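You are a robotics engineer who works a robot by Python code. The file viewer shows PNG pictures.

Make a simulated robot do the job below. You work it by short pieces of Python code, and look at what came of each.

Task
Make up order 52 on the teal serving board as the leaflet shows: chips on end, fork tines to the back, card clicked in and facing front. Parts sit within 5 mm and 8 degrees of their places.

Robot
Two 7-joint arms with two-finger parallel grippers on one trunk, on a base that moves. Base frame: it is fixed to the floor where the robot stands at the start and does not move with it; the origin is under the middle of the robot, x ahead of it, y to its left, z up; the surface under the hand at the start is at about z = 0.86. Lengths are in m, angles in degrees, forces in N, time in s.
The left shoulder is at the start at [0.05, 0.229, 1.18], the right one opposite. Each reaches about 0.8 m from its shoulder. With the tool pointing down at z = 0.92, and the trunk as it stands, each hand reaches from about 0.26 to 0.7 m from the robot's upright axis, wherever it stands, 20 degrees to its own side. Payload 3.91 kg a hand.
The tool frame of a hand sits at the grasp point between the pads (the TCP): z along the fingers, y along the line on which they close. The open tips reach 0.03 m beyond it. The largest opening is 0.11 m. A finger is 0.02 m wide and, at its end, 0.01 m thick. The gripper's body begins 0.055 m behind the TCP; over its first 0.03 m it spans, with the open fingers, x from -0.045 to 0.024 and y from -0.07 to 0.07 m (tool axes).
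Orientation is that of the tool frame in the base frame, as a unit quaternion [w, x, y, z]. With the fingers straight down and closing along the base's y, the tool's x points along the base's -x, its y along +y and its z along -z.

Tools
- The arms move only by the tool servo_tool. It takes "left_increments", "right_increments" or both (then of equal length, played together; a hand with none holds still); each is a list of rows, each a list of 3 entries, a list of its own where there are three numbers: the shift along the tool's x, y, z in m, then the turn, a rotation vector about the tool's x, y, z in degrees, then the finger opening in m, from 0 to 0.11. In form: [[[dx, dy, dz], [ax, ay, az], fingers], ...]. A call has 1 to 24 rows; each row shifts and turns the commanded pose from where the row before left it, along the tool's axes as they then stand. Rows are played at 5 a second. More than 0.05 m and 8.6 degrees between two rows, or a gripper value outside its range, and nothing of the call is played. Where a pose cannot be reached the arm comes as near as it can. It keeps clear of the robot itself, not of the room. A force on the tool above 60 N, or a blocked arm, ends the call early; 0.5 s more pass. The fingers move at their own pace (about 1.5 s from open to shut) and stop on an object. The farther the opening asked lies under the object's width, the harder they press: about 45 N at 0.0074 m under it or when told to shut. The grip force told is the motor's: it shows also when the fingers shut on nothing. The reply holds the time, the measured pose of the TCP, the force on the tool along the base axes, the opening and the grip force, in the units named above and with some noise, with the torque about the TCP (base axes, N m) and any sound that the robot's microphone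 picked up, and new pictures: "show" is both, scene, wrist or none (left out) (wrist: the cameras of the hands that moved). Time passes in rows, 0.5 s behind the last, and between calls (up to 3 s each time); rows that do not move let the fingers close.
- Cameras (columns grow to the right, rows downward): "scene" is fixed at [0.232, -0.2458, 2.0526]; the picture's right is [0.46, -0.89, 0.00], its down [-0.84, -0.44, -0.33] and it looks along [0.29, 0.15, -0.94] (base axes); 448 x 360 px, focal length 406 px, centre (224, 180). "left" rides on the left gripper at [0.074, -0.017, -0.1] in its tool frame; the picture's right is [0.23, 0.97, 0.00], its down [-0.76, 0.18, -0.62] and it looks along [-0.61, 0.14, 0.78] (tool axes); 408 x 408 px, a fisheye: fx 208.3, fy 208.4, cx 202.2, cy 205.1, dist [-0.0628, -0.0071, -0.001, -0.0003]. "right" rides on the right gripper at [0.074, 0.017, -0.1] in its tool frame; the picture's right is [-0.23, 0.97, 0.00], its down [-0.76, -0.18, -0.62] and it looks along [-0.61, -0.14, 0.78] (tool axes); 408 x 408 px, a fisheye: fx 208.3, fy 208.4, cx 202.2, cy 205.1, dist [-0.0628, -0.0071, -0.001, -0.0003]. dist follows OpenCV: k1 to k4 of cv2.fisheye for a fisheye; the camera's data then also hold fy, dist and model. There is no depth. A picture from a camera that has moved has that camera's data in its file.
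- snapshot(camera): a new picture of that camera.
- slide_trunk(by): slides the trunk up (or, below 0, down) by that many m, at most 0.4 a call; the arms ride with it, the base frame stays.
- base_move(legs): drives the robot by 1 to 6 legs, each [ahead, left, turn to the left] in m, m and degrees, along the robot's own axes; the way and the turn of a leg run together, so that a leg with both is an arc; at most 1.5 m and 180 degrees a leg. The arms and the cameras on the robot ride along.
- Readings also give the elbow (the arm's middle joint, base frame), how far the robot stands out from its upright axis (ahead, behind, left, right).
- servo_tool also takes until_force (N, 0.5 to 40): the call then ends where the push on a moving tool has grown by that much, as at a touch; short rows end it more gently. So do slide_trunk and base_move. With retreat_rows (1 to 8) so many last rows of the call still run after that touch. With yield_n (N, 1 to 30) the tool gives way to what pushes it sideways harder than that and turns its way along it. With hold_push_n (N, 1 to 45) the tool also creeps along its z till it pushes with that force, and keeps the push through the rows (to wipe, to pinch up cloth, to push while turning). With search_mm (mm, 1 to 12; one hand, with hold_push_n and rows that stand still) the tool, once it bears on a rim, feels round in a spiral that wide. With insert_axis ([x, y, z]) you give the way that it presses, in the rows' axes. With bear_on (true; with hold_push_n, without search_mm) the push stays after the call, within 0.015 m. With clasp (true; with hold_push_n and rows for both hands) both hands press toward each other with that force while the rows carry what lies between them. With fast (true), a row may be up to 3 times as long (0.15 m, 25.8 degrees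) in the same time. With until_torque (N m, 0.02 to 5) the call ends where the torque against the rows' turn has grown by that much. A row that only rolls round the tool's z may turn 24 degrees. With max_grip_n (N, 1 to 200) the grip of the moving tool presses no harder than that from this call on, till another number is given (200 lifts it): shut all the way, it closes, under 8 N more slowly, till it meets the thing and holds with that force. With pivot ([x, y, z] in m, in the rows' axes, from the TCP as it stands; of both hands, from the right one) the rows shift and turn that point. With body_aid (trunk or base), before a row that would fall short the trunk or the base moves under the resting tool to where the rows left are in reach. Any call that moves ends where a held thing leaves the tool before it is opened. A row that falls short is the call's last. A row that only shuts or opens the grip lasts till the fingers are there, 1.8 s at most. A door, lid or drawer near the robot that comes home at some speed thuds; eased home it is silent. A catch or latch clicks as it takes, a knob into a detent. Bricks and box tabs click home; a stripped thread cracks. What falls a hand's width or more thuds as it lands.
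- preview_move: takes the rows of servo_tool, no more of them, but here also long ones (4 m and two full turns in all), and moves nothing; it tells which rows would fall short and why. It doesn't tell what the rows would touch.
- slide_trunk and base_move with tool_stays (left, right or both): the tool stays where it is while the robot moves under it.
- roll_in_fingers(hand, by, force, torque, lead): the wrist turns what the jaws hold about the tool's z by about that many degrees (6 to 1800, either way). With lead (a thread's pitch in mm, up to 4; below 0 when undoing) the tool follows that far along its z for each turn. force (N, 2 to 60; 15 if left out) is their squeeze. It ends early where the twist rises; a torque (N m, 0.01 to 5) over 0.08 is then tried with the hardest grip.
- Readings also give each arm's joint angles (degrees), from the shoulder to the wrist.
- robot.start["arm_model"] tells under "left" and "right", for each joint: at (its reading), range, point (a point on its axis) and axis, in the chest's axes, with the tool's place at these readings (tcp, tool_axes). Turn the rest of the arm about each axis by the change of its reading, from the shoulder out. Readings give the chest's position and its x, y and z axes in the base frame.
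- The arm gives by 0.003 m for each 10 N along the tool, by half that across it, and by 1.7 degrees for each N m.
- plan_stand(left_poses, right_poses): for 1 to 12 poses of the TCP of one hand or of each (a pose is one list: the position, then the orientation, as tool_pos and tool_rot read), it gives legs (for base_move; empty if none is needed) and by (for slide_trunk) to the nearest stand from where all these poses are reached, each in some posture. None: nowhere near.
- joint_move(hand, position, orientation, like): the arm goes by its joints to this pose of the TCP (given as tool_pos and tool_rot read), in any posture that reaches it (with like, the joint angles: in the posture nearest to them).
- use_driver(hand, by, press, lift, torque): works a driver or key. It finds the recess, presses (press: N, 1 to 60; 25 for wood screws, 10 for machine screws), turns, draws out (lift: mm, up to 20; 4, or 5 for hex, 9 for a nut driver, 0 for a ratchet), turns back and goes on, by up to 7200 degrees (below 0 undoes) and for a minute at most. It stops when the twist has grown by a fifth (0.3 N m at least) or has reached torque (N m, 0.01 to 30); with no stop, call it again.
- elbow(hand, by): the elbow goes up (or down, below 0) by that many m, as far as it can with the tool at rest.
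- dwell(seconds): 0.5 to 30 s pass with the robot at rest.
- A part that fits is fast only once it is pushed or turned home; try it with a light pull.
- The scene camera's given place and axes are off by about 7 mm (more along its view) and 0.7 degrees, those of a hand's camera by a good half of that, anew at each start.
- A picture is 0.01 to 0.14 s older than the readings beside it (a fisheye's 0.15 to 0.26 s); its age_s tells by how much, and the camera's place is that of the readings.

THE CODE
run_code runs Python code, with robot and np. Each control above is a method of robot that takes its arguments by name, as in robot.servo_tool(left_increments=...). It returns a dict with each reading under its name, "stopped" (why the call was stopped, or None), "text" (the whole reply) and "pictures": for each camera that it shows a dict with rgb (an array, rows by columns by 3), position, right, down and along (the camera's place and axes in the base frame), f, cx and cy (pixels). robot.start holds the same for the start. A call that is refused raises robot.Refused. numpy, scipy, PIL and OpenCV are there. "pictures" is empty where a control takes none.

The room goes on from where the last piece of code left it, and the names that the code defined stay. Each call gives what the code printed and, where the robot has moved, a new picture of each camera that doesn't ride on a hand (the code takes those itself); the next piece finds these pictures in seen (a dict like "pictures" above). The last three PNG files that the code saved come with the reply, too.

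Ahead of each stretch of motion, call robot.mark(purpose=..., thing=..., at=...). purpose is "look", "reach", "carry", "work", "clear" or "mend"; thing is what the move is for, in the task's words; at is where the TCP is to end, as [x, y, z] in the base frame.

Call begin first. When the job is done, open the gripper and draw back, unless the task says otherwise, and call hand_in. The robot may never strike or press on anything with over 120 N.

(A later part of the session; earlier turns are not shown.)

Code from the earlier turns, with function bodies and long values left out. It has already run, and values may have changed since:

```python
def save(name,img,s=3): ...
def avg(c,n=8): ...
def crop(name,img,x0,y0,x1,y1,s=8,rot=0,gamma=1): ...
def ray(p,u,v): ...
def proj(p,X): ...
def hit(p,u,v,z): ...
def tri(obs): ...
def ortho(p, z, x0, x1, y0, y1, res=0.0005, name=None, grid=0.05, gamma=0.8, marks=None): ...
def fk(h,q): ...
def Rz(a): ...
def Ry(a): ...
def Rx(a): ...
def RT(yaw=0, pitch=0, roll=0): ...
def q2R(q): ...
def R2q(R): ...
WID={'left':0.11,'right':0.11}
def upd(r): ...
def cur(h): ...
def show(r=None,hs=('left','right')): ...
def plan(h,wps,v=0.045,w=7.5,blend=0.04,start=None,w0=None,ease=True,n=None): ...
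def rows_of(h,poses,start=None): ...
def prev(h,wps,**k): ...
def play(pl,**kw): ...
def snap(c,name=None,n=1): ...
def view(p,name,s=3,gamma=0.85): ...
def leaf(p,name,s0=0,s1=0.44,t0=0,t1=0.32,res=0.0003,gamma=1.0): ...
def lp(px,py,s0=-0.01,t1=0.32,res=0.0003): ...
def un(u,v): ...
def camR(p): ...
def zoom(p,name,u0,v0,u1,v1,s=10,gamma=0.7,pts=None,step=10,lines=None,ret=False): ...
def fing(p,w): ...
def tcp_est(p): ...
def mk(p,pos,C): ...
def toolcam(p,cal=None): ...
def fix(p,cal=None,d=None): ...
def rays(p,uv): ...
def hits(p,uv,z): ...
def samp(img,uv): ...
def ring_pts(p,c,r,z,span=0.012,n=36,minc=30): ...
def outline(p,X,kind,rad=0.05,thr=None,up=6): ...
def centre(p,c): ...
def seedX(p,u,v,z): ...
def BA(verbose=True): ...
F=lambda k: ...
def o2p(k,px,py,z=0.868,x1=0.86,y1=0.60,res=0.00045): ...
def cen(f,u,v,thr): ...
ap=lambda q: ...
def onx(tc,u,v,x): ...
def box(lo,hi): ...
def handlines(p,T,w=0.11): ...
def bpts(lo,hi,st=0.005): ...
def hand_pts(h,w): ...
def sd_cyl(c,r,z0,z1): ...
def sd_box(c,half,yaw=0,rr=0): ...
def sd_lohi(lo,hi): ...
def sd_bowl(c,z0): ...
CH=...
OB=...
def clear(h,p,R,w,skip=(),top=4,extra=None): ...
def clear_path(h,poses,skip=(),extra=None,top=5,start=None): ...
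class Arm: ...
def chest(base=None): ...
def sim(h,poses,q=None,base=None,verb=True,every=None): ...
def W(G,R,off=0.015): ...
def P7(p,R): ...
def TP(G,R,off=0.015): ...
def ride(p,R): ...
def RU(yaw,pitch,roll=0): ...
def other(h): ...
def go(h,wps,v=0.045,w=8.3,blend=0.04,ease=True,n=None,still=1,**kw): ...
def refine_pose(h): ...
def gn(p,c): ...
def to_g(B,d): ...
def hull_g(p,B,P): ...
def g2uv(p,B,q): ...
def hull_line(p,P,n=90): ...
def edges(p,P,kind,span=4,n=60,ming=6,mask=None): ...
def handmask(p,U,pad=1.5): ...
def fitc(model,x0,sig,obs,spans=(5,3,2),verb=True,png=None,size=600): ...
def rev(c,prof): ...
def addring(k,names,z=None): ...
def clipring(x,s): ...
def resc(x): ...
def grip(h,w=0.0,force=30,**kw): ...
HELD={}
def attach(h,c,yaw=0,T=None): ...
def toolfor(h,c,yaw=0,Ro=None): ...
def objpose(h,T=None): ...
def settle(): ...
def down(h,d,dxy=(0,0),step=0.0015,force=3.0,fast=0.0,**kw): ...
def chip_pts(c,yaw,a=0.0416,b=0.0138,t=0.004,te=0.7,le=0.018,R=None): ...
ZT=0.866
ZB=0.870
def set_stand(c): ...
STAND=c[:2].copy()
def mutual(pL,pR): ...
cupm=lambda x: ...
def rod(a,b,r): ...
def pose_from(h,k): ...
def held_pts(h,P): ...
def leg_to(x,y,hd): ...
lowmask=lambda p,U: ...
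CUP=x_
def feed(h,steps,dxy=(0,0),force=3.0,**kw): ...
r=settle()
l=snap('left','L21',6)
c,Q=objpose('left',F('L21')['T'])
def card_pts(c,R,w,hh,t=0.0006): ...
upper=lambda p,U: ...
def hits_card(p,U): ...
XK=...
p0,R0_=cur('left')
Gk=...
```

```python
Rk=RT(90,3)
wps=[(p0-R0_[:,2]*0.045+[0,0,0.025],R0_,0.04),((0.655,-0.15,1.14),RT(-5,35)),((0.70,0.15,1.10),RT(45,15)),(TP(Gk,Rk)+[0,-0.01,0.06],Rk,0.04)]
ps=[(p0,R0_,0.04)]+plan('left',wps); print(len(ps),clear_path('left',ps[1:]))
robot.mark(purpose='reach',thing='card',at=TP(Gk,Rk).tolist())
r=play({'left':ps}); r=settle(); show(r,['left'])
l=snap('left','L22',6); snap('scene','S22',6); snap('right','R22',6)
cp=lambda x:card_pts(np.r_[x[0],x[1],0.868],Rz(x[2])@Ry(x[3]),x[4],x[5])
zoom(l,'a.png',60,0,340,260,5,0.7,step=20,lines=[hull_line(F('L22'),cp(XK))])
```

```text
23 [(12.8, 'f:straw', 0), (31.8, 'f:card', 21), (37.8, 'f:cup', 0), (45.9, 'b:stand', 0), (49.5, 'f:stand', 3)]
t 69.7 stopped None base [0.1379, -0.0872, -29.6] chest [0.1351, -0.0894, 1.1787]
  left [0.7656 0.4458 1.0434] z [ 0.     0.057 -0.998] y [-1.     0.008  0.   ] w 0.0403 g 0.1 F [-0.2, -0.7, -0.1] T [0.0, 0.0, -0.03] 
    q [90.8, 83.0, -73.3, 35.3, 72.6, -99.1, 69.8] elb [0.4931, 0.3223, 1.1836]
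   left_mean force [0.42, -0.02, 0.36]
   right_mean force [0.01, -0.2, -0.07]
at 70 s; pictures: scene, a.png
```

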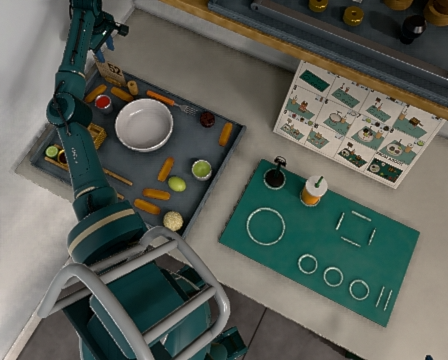

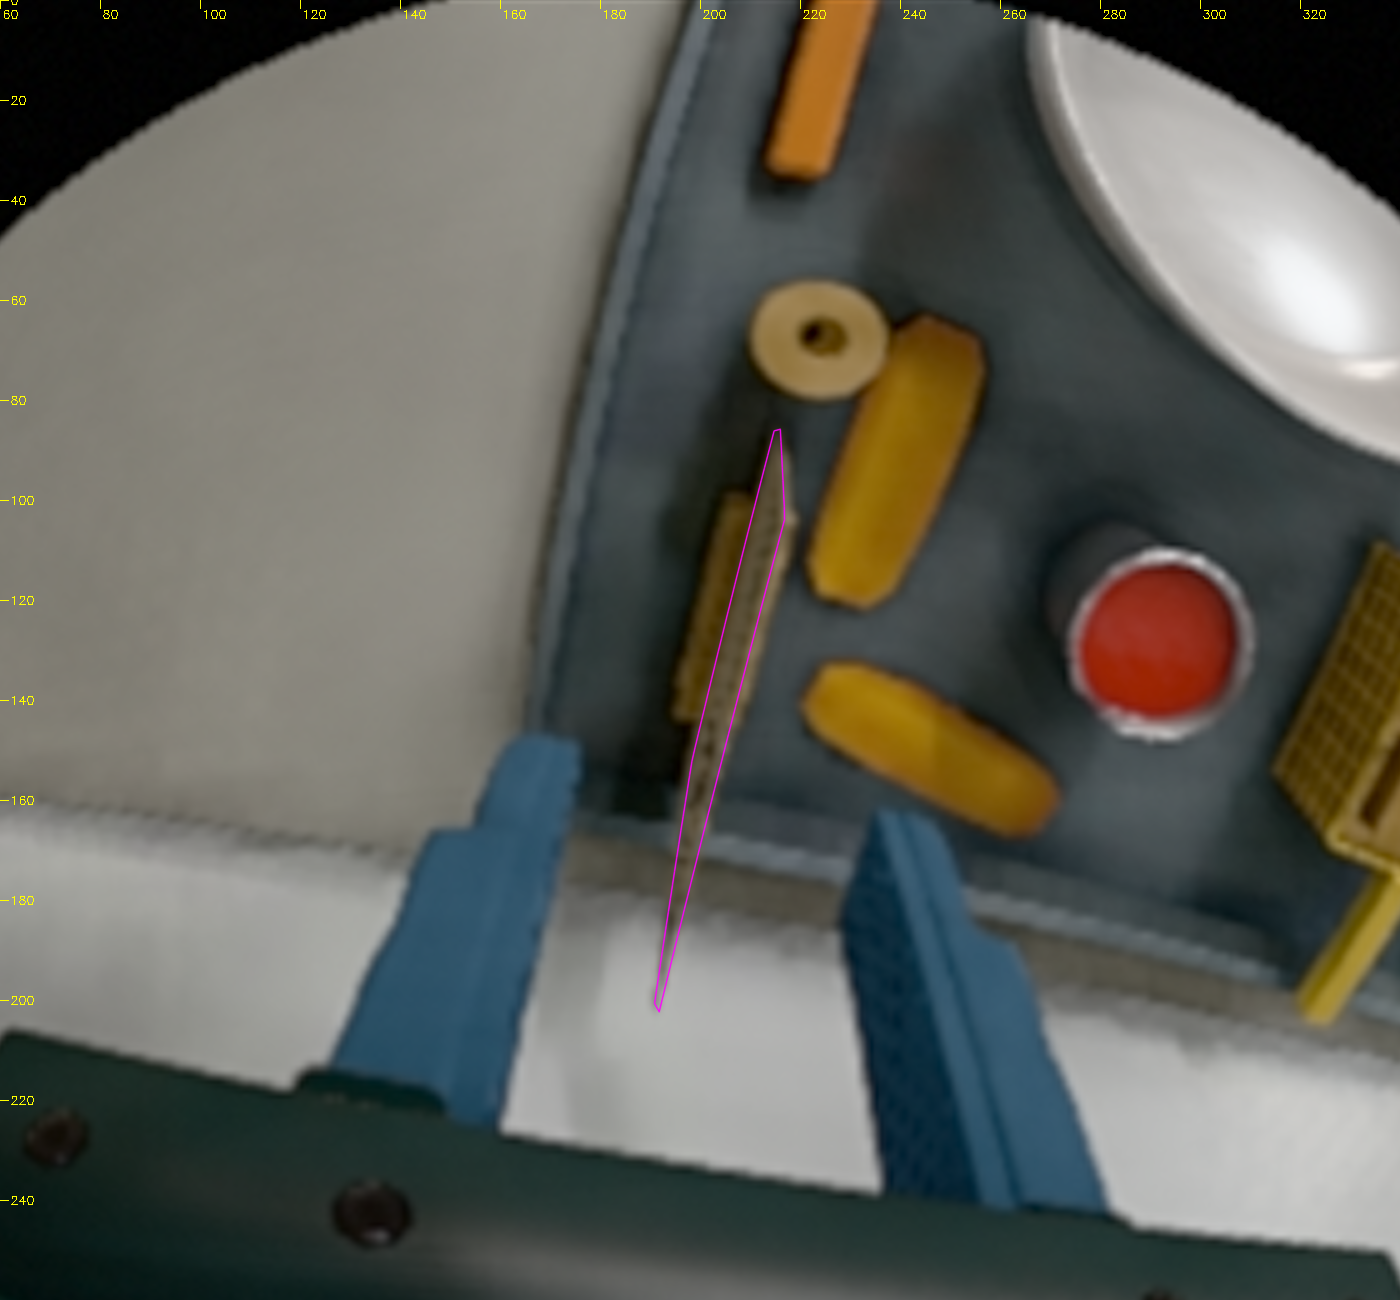

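```python
zoom(l,'a.png',175,75,235,210,9,0.6,step=5,lines=[hull_line(F('L22'),cp(XK))])
l22=F('L22')
print('TR',tri([(l22,219,103.5),(F('L12'),223.6,120.8),(F('R12'),257.3,12.6),(F('L16'),232.3,138.5)]))
print('TL',tri([(l22,191.7,199.5),(F('L12'),270,153.8),(F('R12'),223.7,3.8),(F('L16'),284.8,174.5)]))
print('BR',tri([(l22,215.7,85.5),(F('L12'),236.3,54.8),(F('R12'),257.3,50.5),(F('L16'),246,51.5)]))
chipm=lambda x:chip_pts(x[:3],x[3],0.0413,0.0135,0.004,0.65,0.021)
for nm in 'EF':
    x=fitc(chipm,[*CH[nm][:2],0.87,CH[nm][2]],[.004,.004,.003,3],[(F(k),'or') for k in['L22','L18','L12','S1']],png='b.png' if nm=='E' else 'c.png',size=380); CH[nm]=(x[0],x[1],x[3])
```

```text
TR (array([0.7642, 0.4077, 0.9819]), array([0.0005, 0.0003, 0.0004, 0.0008]))
TL (array([0.764 , 0.512 , 0.9799]), array([0.0018, 0.0013, 0.0015, 0.0005]))
BR (array([0.7608, 0.4092, 0.8673]), array([0.0004, 0.0004, 0.0003, 0.0004]))
fit [  0.7286   0.4098   0.8701 -94.3062] sd [0.0001 0.0003 0.0003 0.3085] n [60, 60, 60, 60] med px 0.26
fit [  0.6916   0.4913   0.871  -16.3309] sd [0.0003 0.0003 0.0004 0.3932] n [60, 58, 44, 60] med px 0.27
at 70 s; pictures: a.png, b.png, c.png
```

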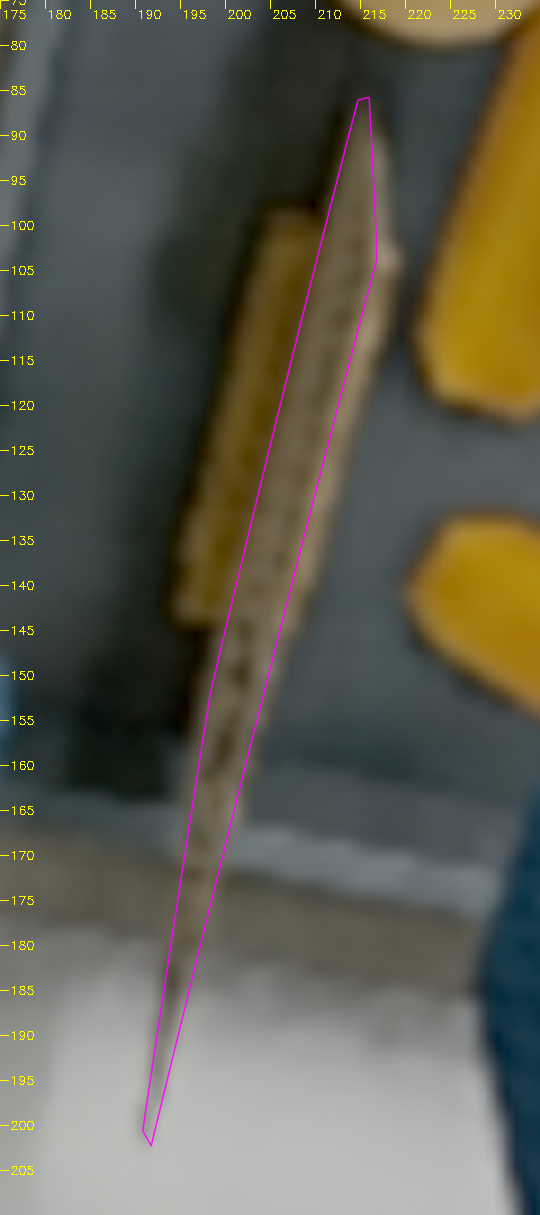

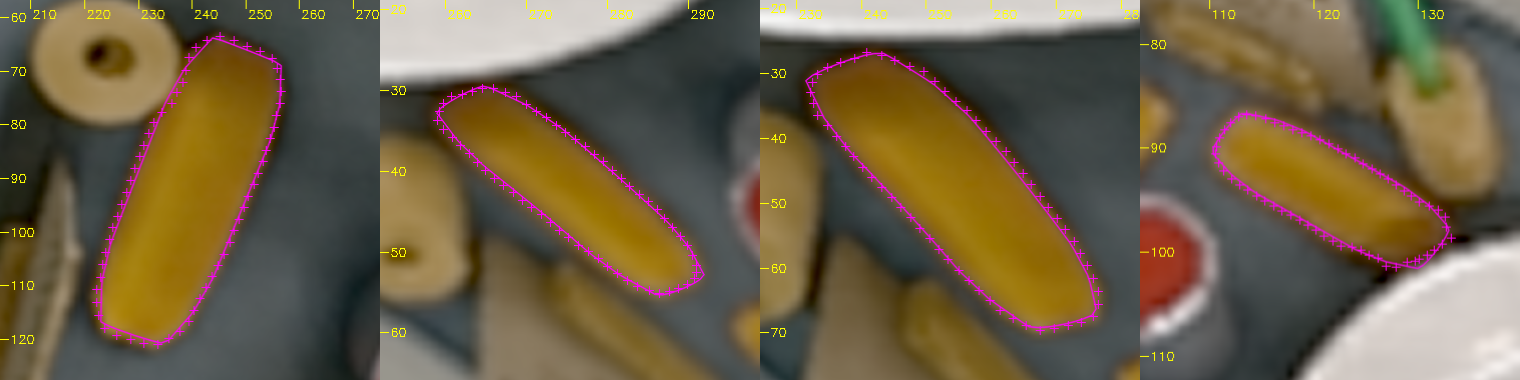

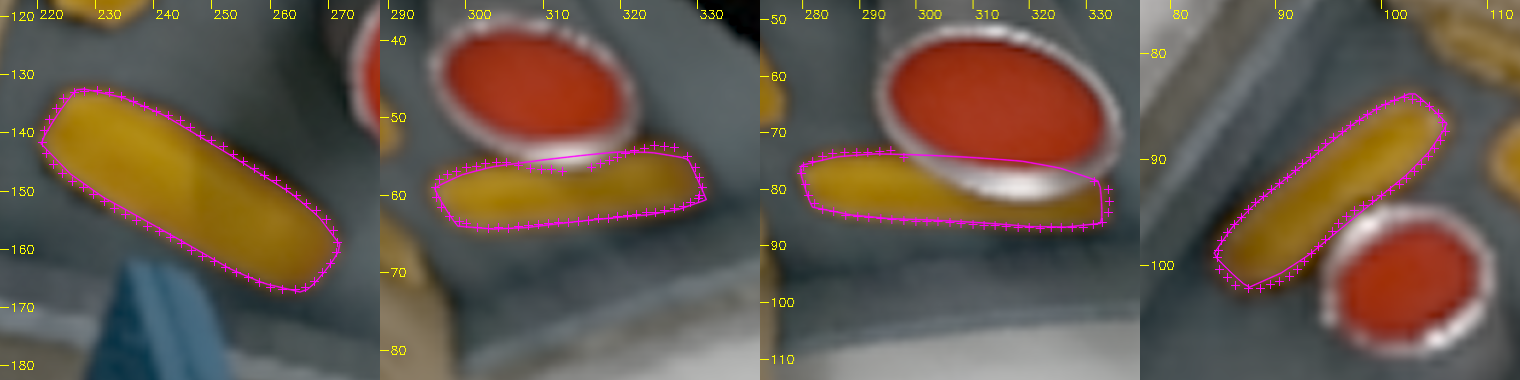

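```python
pose_from('left','L22'); Gk=np.array([0.7617,0.460,0.966])
r=go('left',[(TP(Gk,Rk)+[0,0,0.035],Rk,0.03),(TP(Gk,Rk),Rk,0.022)],v=0.025,still=0)
r=grip('left',0.0,200); show(r,['left'])
l=snap('left','L23',6); t,R=F('L23')['T']; print(t+R[:,2]*0.015)
cK=np.array([(t+R[:,2]*0.015)[0],0.460,0.867])
zoom(l,'a.png',160,60,260,250,6,0.6,step=10,lines=[hull_line(F('L23'),card_pts(cK,np.eye(3),0.104,0.114))])
```

```text
t 71.7 stopped None base [0.1379, -0.0872, -29.6] chest [0.1349, -0.0894, 1.1787]
  left [0.76   0.4598 0.9809] z [-0.003  0.051 -0.999] y [-1.    -0.006  0.003] w 0.0003 g 44.8 F [-1.2, -0.3, -0.3] T [-0.02, 0.06, -0.03] 
    q [77.6, 84.2, -76.5, 33.7, 85.7, -88.8, 69.4] elb [0.4898, 0.3233, 1.1762]
   left_mean force [-0.34, -0.09, -0.44]
   right_mean force [-0.08, -0.11, 0.22]
   left joints allow a turn about the tool's z of [240.0, -100.0]
[0.7604 0.4605 0.9654]
at 72 s; pictures: scene, a.png
```

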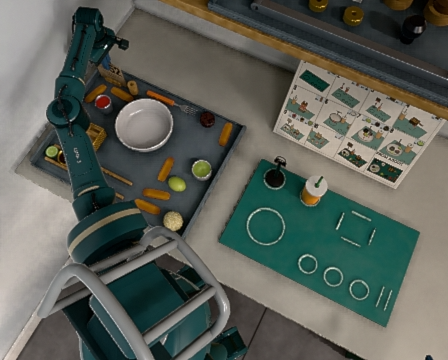

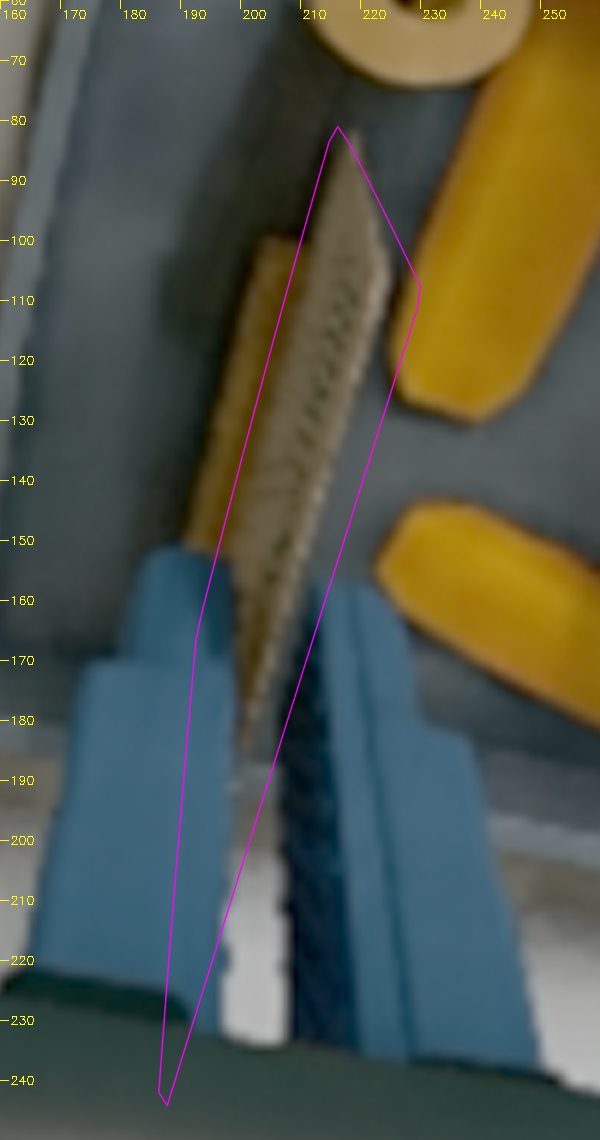

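```python
r=settle(); l=snap('left','L23',6); pose_from('left','L23'); t,R=cur('left'); cK=np.array([(t+R[:,2]*0.015)[0],0.460,0.867])
zoom(l,'b.png',160,60,260,250,6,0.6,step=10,lines=[hull_line(F('L23'),card_pts(cK,np.eye(3),0.104,0.114))])
# card frame: lies in the pads' plane
ex_=-R[:,1]; ez=np.array([0,0,1.]); ez=ez-ex_*(ez@ex_); ez/=np.linalg.norm(ez); Ro=np.c_[ex_,np.cross(ez,ex_),ez]
cK=cK-ex_*((cK-t)@ex_); HELD['left']=(R.T@(cK-t),R.T@Ro); print(cK,HELD['left'])
del OB['card']
xs=fitc(lambda x:rod([x[0],x[1],0.90],[x[0],x[1],0.995],0.006),STAND,[.002,.002],[(F(k),'dark') for k in['R11','R16','R19','S22']]); STAND=xs
wps=[toolfor('left',cK+[0,0,0.075]),toolfor('left',(0.73,0.15,1.04)),toolfor('left',(STAND[0],-0.10,1.055)),toolfor('left',(*STAND,1.045))]
wps[0]=(t+[0,0,0.075],R)
ex=held_pts('left',bpts((-0.0006,-0.052,0),(0.0006,0.052,0.114),0.008))
p1=plan('left',[(t+[0,0,0.024],R)],v=0.012,ease=False); ps=p1+plan('left',wps,start=p1[-1][:2],blend=0.03)
print(len(ps),clear_path('left',ps[2:],extra=ex,start=ps[1][:2],top=6)); rr=prev('left',wps+[toolfor('left',(*STAND,1.0))])
if 'every row' in rr['text']:
    robot.mark(purpose='carry',thing='card',at=toolfor('left',(*STAND,1.005))[0].tolist())
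    r=play({'left':ps}); r=settle(); show(r,['left'])
    l=snap('left','L24',6); snap('scene','S24',6); p=snap('right','R24',8)
    c,Q=objpose('left',F('L24')['T']); print(c,STAND)
    XC=np.array([*STAND,90,0.0145,1.0162,0.0031,0.0386])
    zoom(l,'a.png',170,60,250,190,9,0.5,step=10,lines=[proj(F('L24'),card_pts(c,Q,0.104,0.114)[[0,2]])]+[proj(F('L24'),clipring(XC,s)) for s in(1,-1)])
    zoom(p,'c.png',95,5,145,55,16,0.8,step=10,lines=[hull_line(F('R24'),card_pts(c,Q,0.104,0.114))]+[proj(F('R24'),clipring(XC,s)) for s in(1,-1)])
```

```text
[0.7599 0.46   0.867 ] (array([0.0052, 0.    , 0.1132]), array([[-0.    , -0.9988, -0.0484],
       [-1.    , -0.    ,  0.    ],
       [-0.    ,  0.0484, -0.9988]]))
fit [ 0.6885 -0.1767] sd [0.0003 0.0006] n [48, 49, 57, 42] med px 0.32
20 [(10.0, 'x:stand', 17), (15.1, 'x:strawhold', 0), (18.5, 'x:trayL', 0), (20.7, 'x:cardhold', 0), (30.0, 'x:chipE', 0), (32.7, 'x:trayfloor', 0)]
19 rows; every row is in reach
t 77.5 stopped None base [0.1379, -0.0872, -29.6] chest [0.1351, -0.0894, 1.1785]
  left [ 0.6873 -0.1796  1.1557] z [ 0.001  0.052 -0.999] y [-1.    -0.006 -0.002] w 0.0002 g 44.5 F [-0.2, -0.4, 0.4] T [0.01, 0.0, 0.05] 
    q [115.9, 31.6, -101.1, 74.8, 109.4, -101.3, 162.4] elb [0.5809, 0.0875, 1.2946]
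   left_mean force [0.28, 0.21, 0.08]
   right_mean force [0.09, -0.29, 0.15]
[ 0.6885 -0.1782  1.0424] [ 0.6885 -0.1767]
at 78 s; pictures: scene, b.png, a.png, c.png
```

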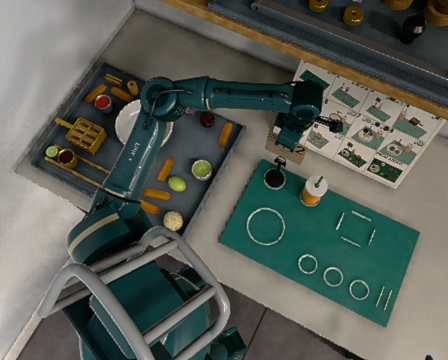

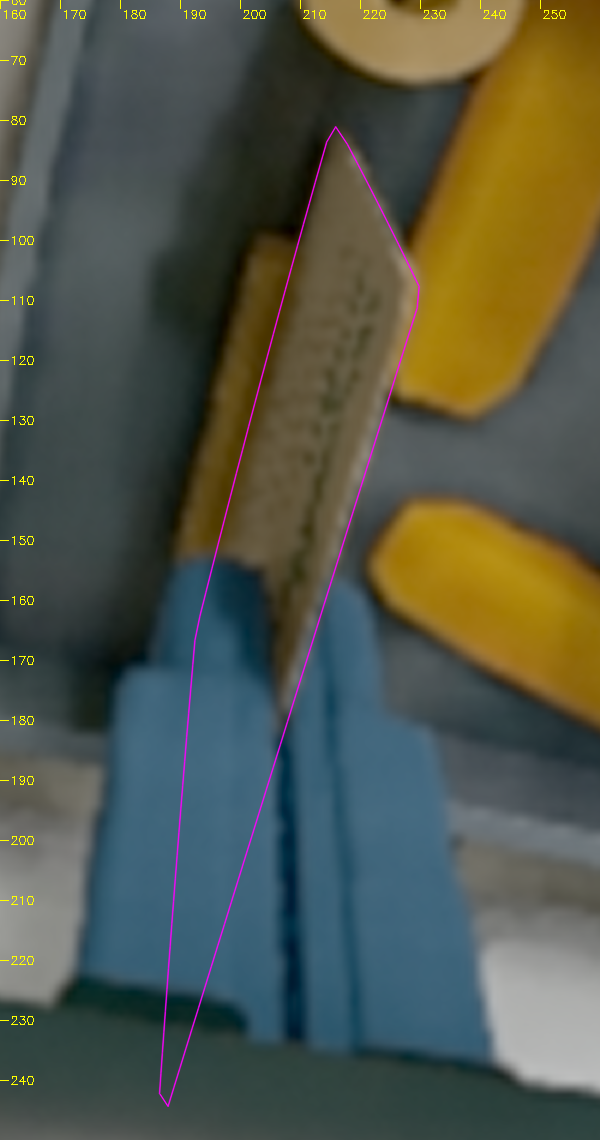

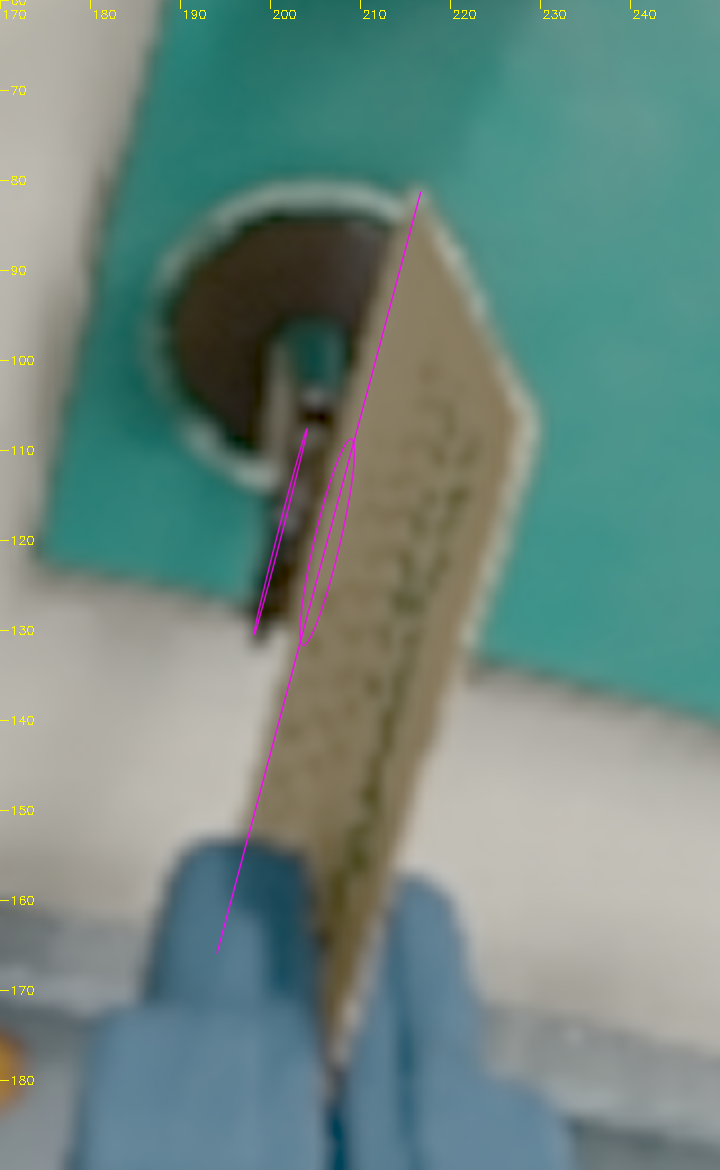

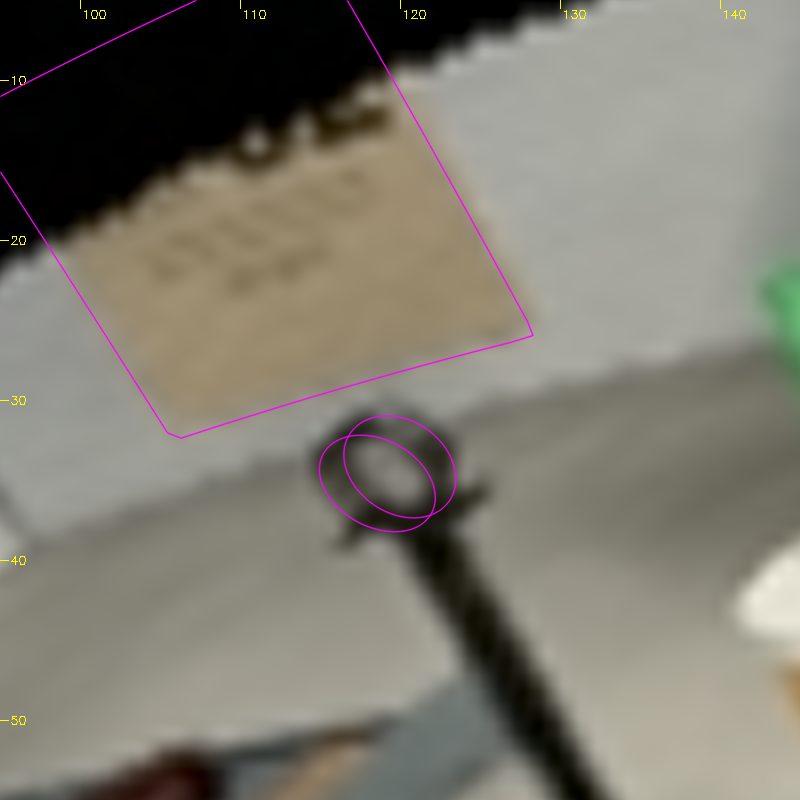

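```python
pose_from('left','L24')
robot.mark(purpose='work',thing='card into the clip of the stand',at=toolfor('left',(*STAND,1.004))[0].tolist())
r=feed('left',[5,4,2,2,2,3,3,3,3,2,2,2,2,2,2,2,2],(-0.0006,0.002),force=4.0); print(r['text']); r=settle(); print(r['left_mean force'])
l=snap('left','L25',6); p=snap('right','R25',8); c,Q=objpose('left',F('L25')['T']); print(c)
zoom(l,'a.png',170,60,250,190,8,0.5,step=10,lines=[proj(F('L25'),clipring(XC,s)) for s in(1,-1)])
zoom(p,'c.png',95,5,145,55,16,0.8,step=10,lines=[hull_line(F('R25'),card_pts(c,Q,0.104,0.114))])
```

```text
time_s: 81.2
left_tool_pos: [0.6882, -0.1772, 1.1202]
left_tool_rot: [-0.017, 0.708, -0.706, -0.017]
left_wrist_force: [-0.4, -0.3, 0.2]
left_ft_torque: [-0.15, 0.13, 0.0]
left_width: 0.0002
left_gripper_force: 44.6
left_joint angles: [112.5, 33.7, -101.6, 78.7, 107.2, -97.6, 163.7]
left_elbow: [0.5863, 0.0962, 1.2743]
right_tool_pos: [0.3327, -0.6381, 1.0714]
right_tool_rot: [-0.14, 0.847, 0.267, 0.438]
right_wrist_force: [-0.1, -0.2, 0.2]
right_ft_torque: [0.01, 0.0, 0.01]
right_width: 0.1097
right_gripper_force: 0.1
right_joint angles: [34.2, 87.5, -31.9, 96.3, -42.6, 65.4, -67.5]
right_elbow: [-0.0666, -0.596, 1.1681]
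left joints allow a turn about the tool's z of: [330.0, -10.0]
trunk travel left (down, up): [-0.399, 0.104]
robot x, y, heading: [0.1379, -0.0872, -29.6]
stands out: [0.603, 0.295, 0.453, 0.596]
chest position: [0.135, -0.0895, 1.1785]
chest axes: [[0.868, -0.4966, 0.0001], [0.4966, 0.868, 0.0001], [-0.0001, -0.0001, 1.0]]
heard: snap
stopped in row 16 (left hand): the force on the tool changed by as much as was asked; the commanded pose now lies on the row's line, as far along as the tool got
[-0.61, -0.9, -0.02]
[ 0.689  -0.1764  1.0065]
at 82 s; pictures: scene, a.png, c.png
```

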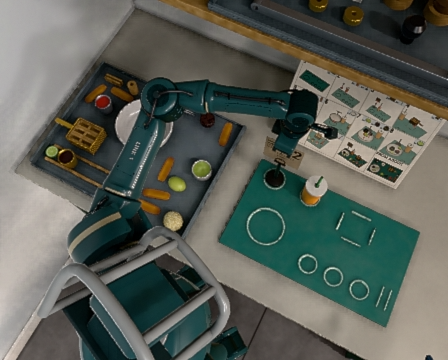

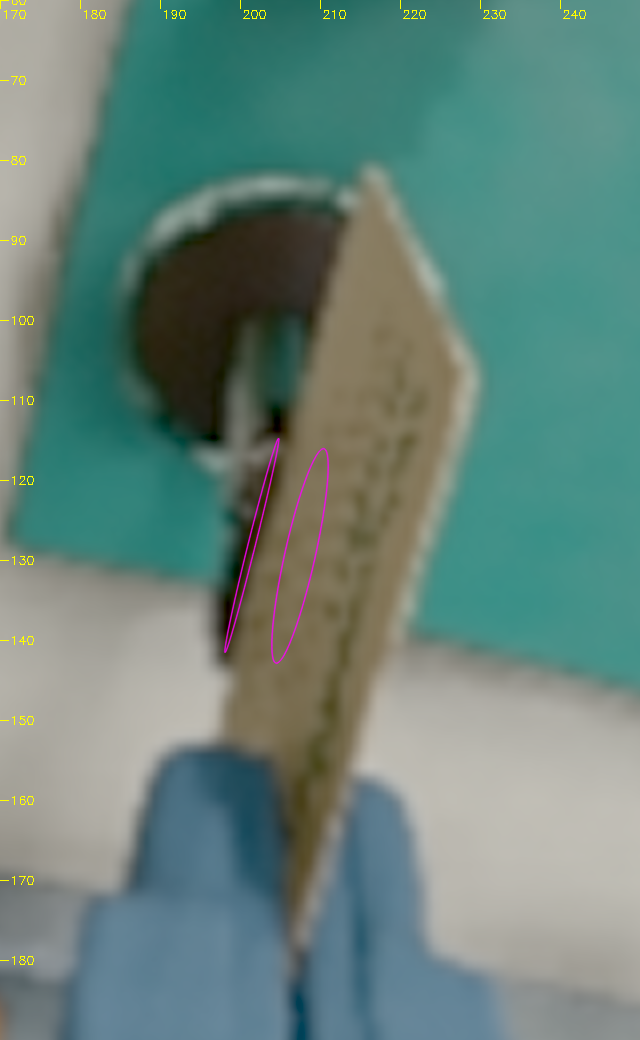

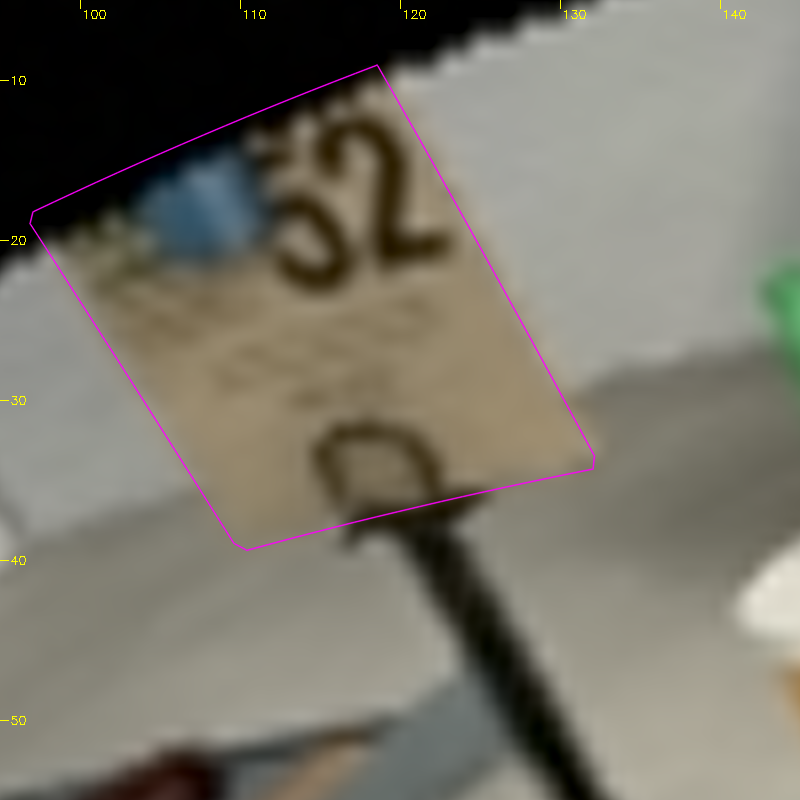

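```python
p0,R0_=cur('left')
r=upd(robot.servo_tool(left_increments=rows_of('left',[(p0+[0,0,0.0003*(i+1)],R0_,0.0) for i in range(8)]),until_force=1.8)); print(r['stopped'],r['left_wrist_force'],r['left_tool_pos'],r.get('heard'))
r=settle(); print(r['left_mean force'],r['left_ft_torque'],r['left_tool_pos'],r.get('heard'))
l=snap('left','L26',6); p=snap('right','R26',8)
zoom(p,'c.png',95,5,155,75,14,0.8,step=10)
```

```text
stopped in row 4 (left hand): the force on the tool changed by as much as was asked; the commanded pose now lies on the row's line, as far along as the tool got [0.2, -0.3, -0.9] [0.6891, -0.1771, 1.1195] None
[-0.3, -0.11, -0.07] [-0.12, 0.02, 0.02] [0.6891, -0.1771, 1.1195] None
at 83 s; pictures: scene, c.png
```

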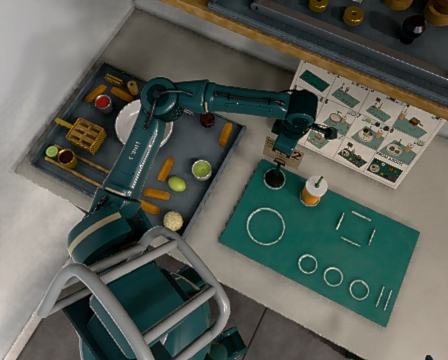

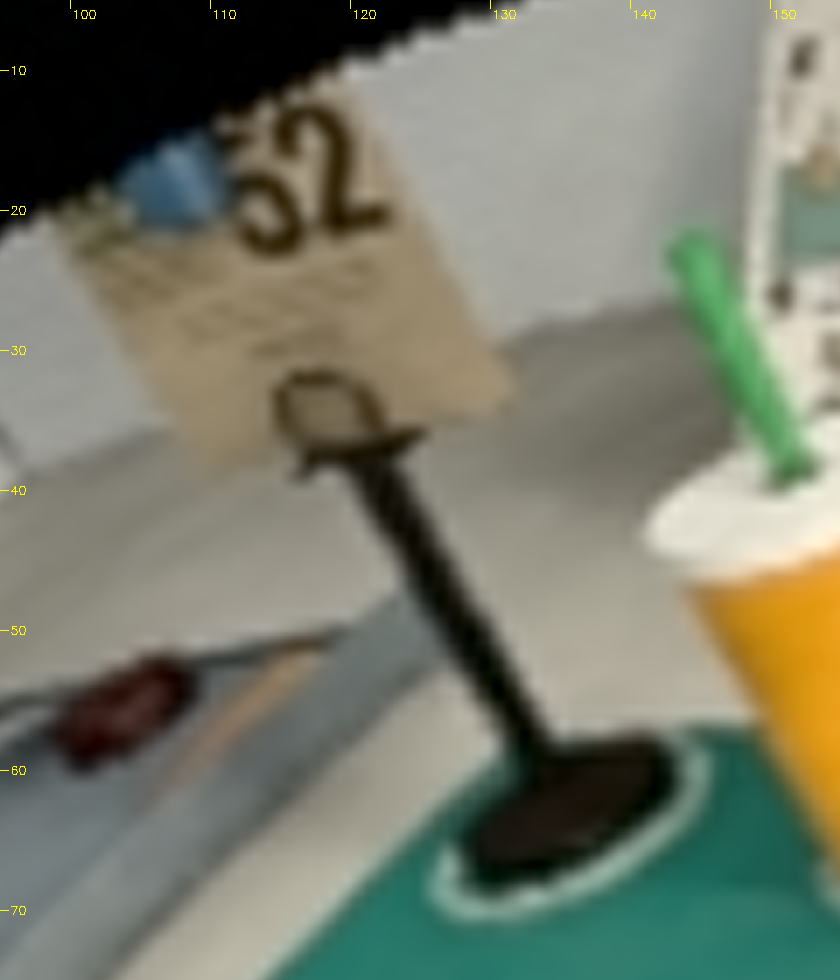

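```python
OB['card']=sd_lohi((STAND[0]-0.003,STAND[1]-0.053,1.005),(STAND[0]+0.003,STAND[1]+0.053,1.122)); set_stand(STAND)
def boxp(c,yaw,a,b,z0,z1): return np.array([[x,y,z] for x in(-a,a) for y in(-b,b) for z in(z0,z1)])@Rz(yaw).T+np.r_[c,0]
XB=fitc(lambda x:boxp(x[:2],x[2],x[3],x[4],ZT,x[5]),[0.5385,0.415,0,0.041,0.048,0.914],[.004,.004,3,.003,.003,.004],[(F(k),'or') for k in['L3','R12','R5','S22','S19','S3']],png='a.png',size=320)
ortho(F('L3'),0.908,0.485,0.595,0.35,0.55,0.00016,'b.png',grid=0.01)
ortho(F('R12'),0.908,0.485,0.595,0.35,0.55,0.00016,'c.png',grid=0.01)
```

```text
fit [0.5387 0.4183 0.3193 0.0396 0.0446 0.9137] sd [0.0002 0.0004 0.2853 0.0002 0.0004 0.0007] n [59, 59, 52, 23, 45, 53] med px 0.28
at 83 s; pictures: a.png, b.png, c.png
```

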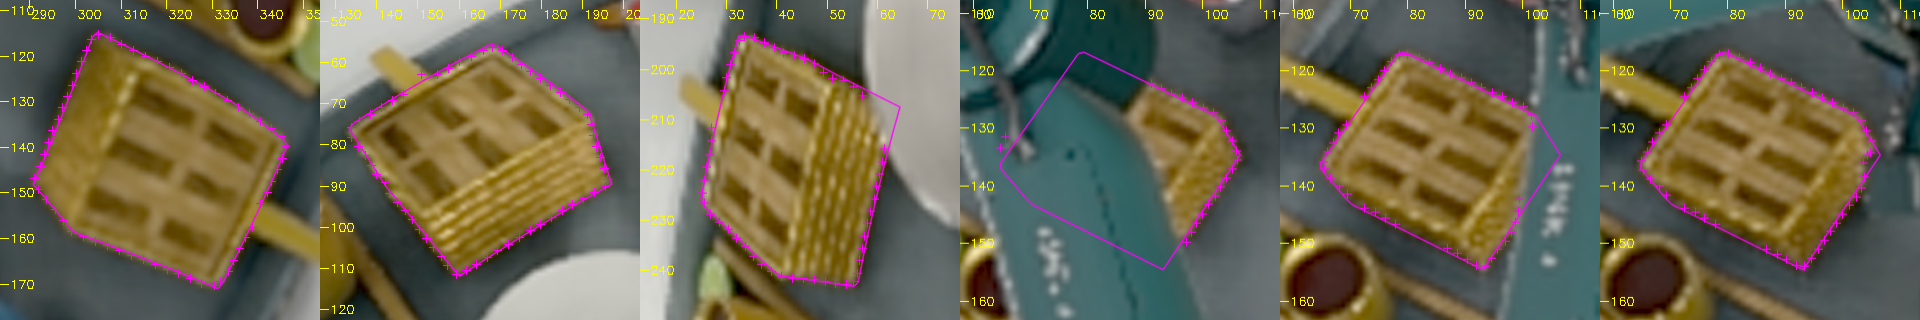

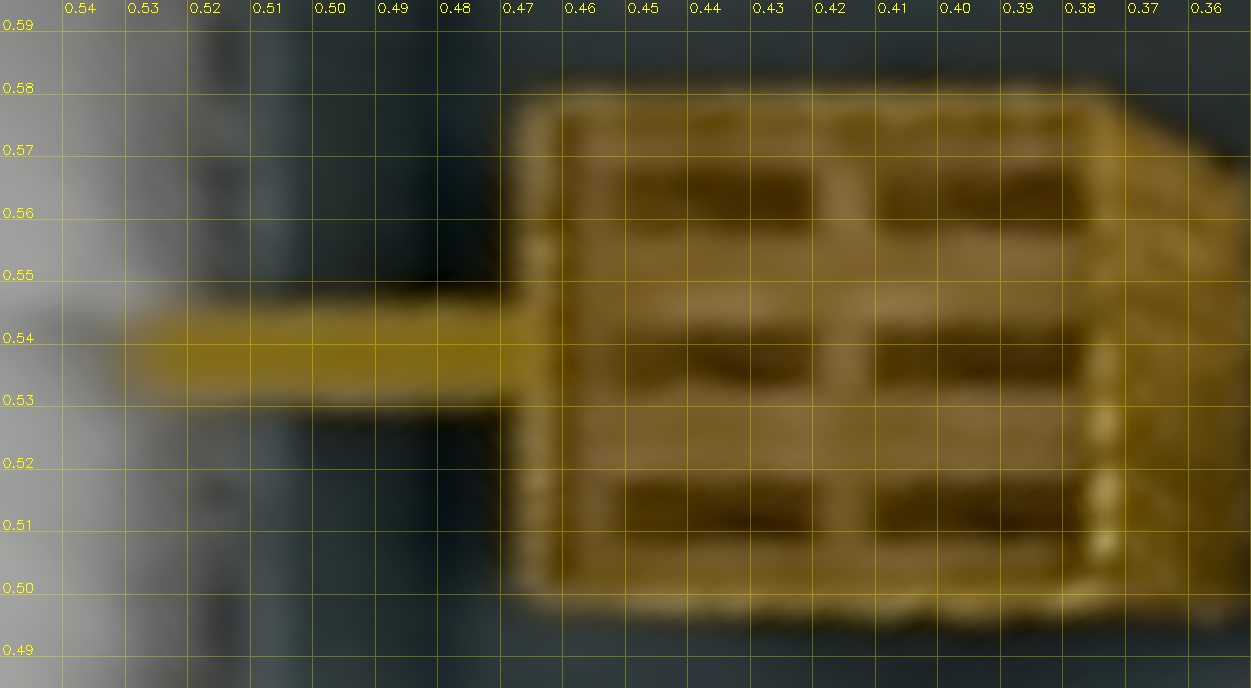

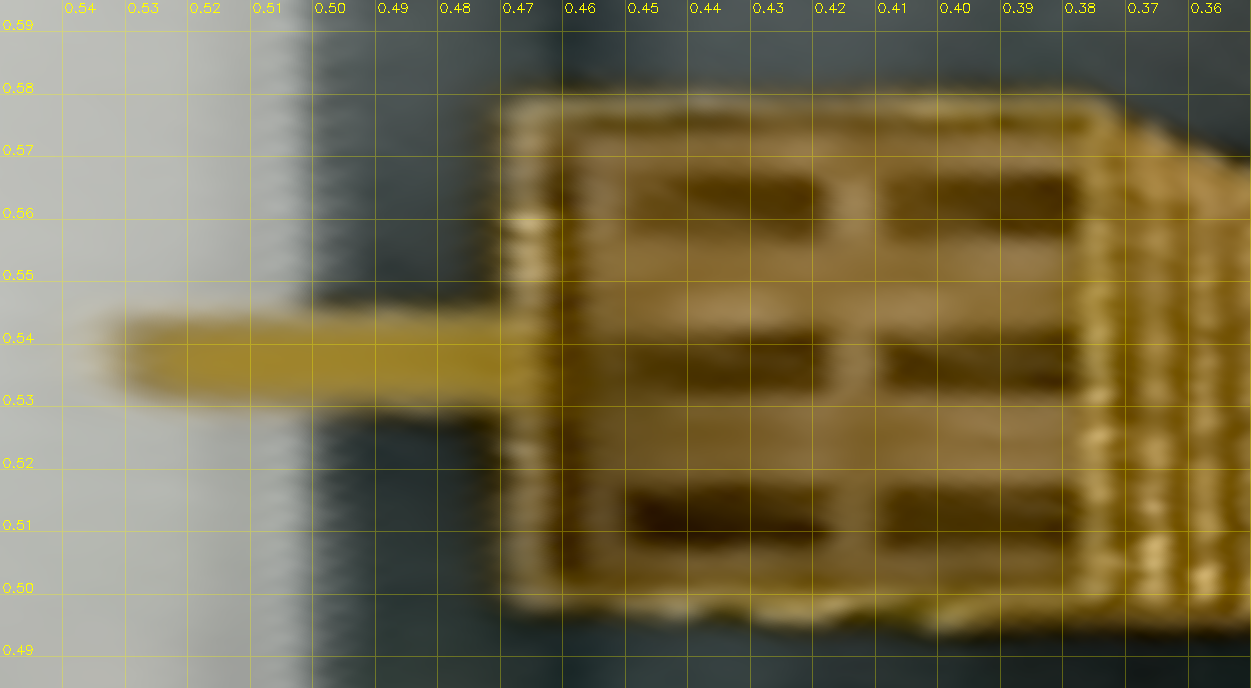

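```python
refine_pose('left'); p0,R0_=cur('left')
Rb=RT(90+XB[2],0); Gb=np.array([XB[0],XB[1],0.897])
wps=[(p0+[0,0.03,0.036],R0_,0.04),((0.64,0.10,1.13),RT(90,0),0.07),((0.56,0.36,1.03),Rb,0.096),(TP(Gb,Rb)+[0,0,0.07],Rb,0.096)]
ps=[(p0,R0_,0.035)]+plan('left',wps); print(len(ps),clear_path('left',ps[1:]))
rr=prev('left',wps+[(TP(Gb,Rb),Rb)]); o=sim('left',ps,every=4); print(clear('left',TP(Gb,Rb),Rb,0.096))
if 'every row' in rr['text']:
    robot.mark(purpose='reach',thing='basket',at=TP(Gb,Rb).tolist())
    r=play({'left':ps}); r=settle(); show(r,['left'])
    l=snap('left','L27',6); S=snap('scene','S27',6); p=snap('right','R27',6)
    zoom(l,'a.png',0,0,408,300,3.6,0.7,step=20); zoom(p,'c.png',90,0,190,80,10,0.8,step=10)
```

```text
18 [(16.2, 'f:card', 0), (40.4, 'f:basket', 16), (40.7, 'f:brass', 16), (56.6, 'b:card', 0), (57.9, 'f:red', 16)]
19 rows; every row is in reach
0 [ 114.   33. -104.   78.  108.  -97.  163.] 0.0001 [0.58 0.09 1.28] 0.498
4 [ 127.   56. -111.   98.  111.  -99.  160.] 0.0 [0.55 0.22 1.29] 0.429
8 [ 133.   88. -108.  113.  102. -112.  147.] 0.0001 [0.47 0.34 1.19] 0.368
12 [ 105.  117.  -84.  116.   92. -110.  119.] 0.0001 [0.33 0.39 1.15] 0.358
16 [ 90. 133. -90. 104.  90. -91.  91.] 0.0 [0.24 0.39 1.18] 0.409
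left err 0.0001 margin 0 dmax 0.498 q [ 89. 133. -91. 102.  90. -88.  89.] elbow [0.24 0.39 1.18]
[(5.3, 'f:brass'), (5.6, 'f:basket'), (12.3, 'f:rail2'), (16.0, 'f:trayfloor')]
t 88.5 stopped None base [0.1379, -0.0872, -29.6] chest [0.1356, -0.0902, 1.1806]
  left [0.5404 0.4188 0.9831] z [ 0.004 -0.001 -1.   ] y [-1.    -0.001 -0.004] w 0.096 g 0.1 F [0.9, 0.5, 0.3] T [-0.02, -0.02, -0.01] 
    q [90.9, 133.1, -91.5, 101.6, 89.4, -89.1, 88.4] elb [0.2403, 0.3881, 1.1779]
   left_mean force [0.29, -0.15, -0.25]
   right_mean force [-0.2, 0.23, 0.22]
at 88 s; pictures: scene, a.png, c.png
```

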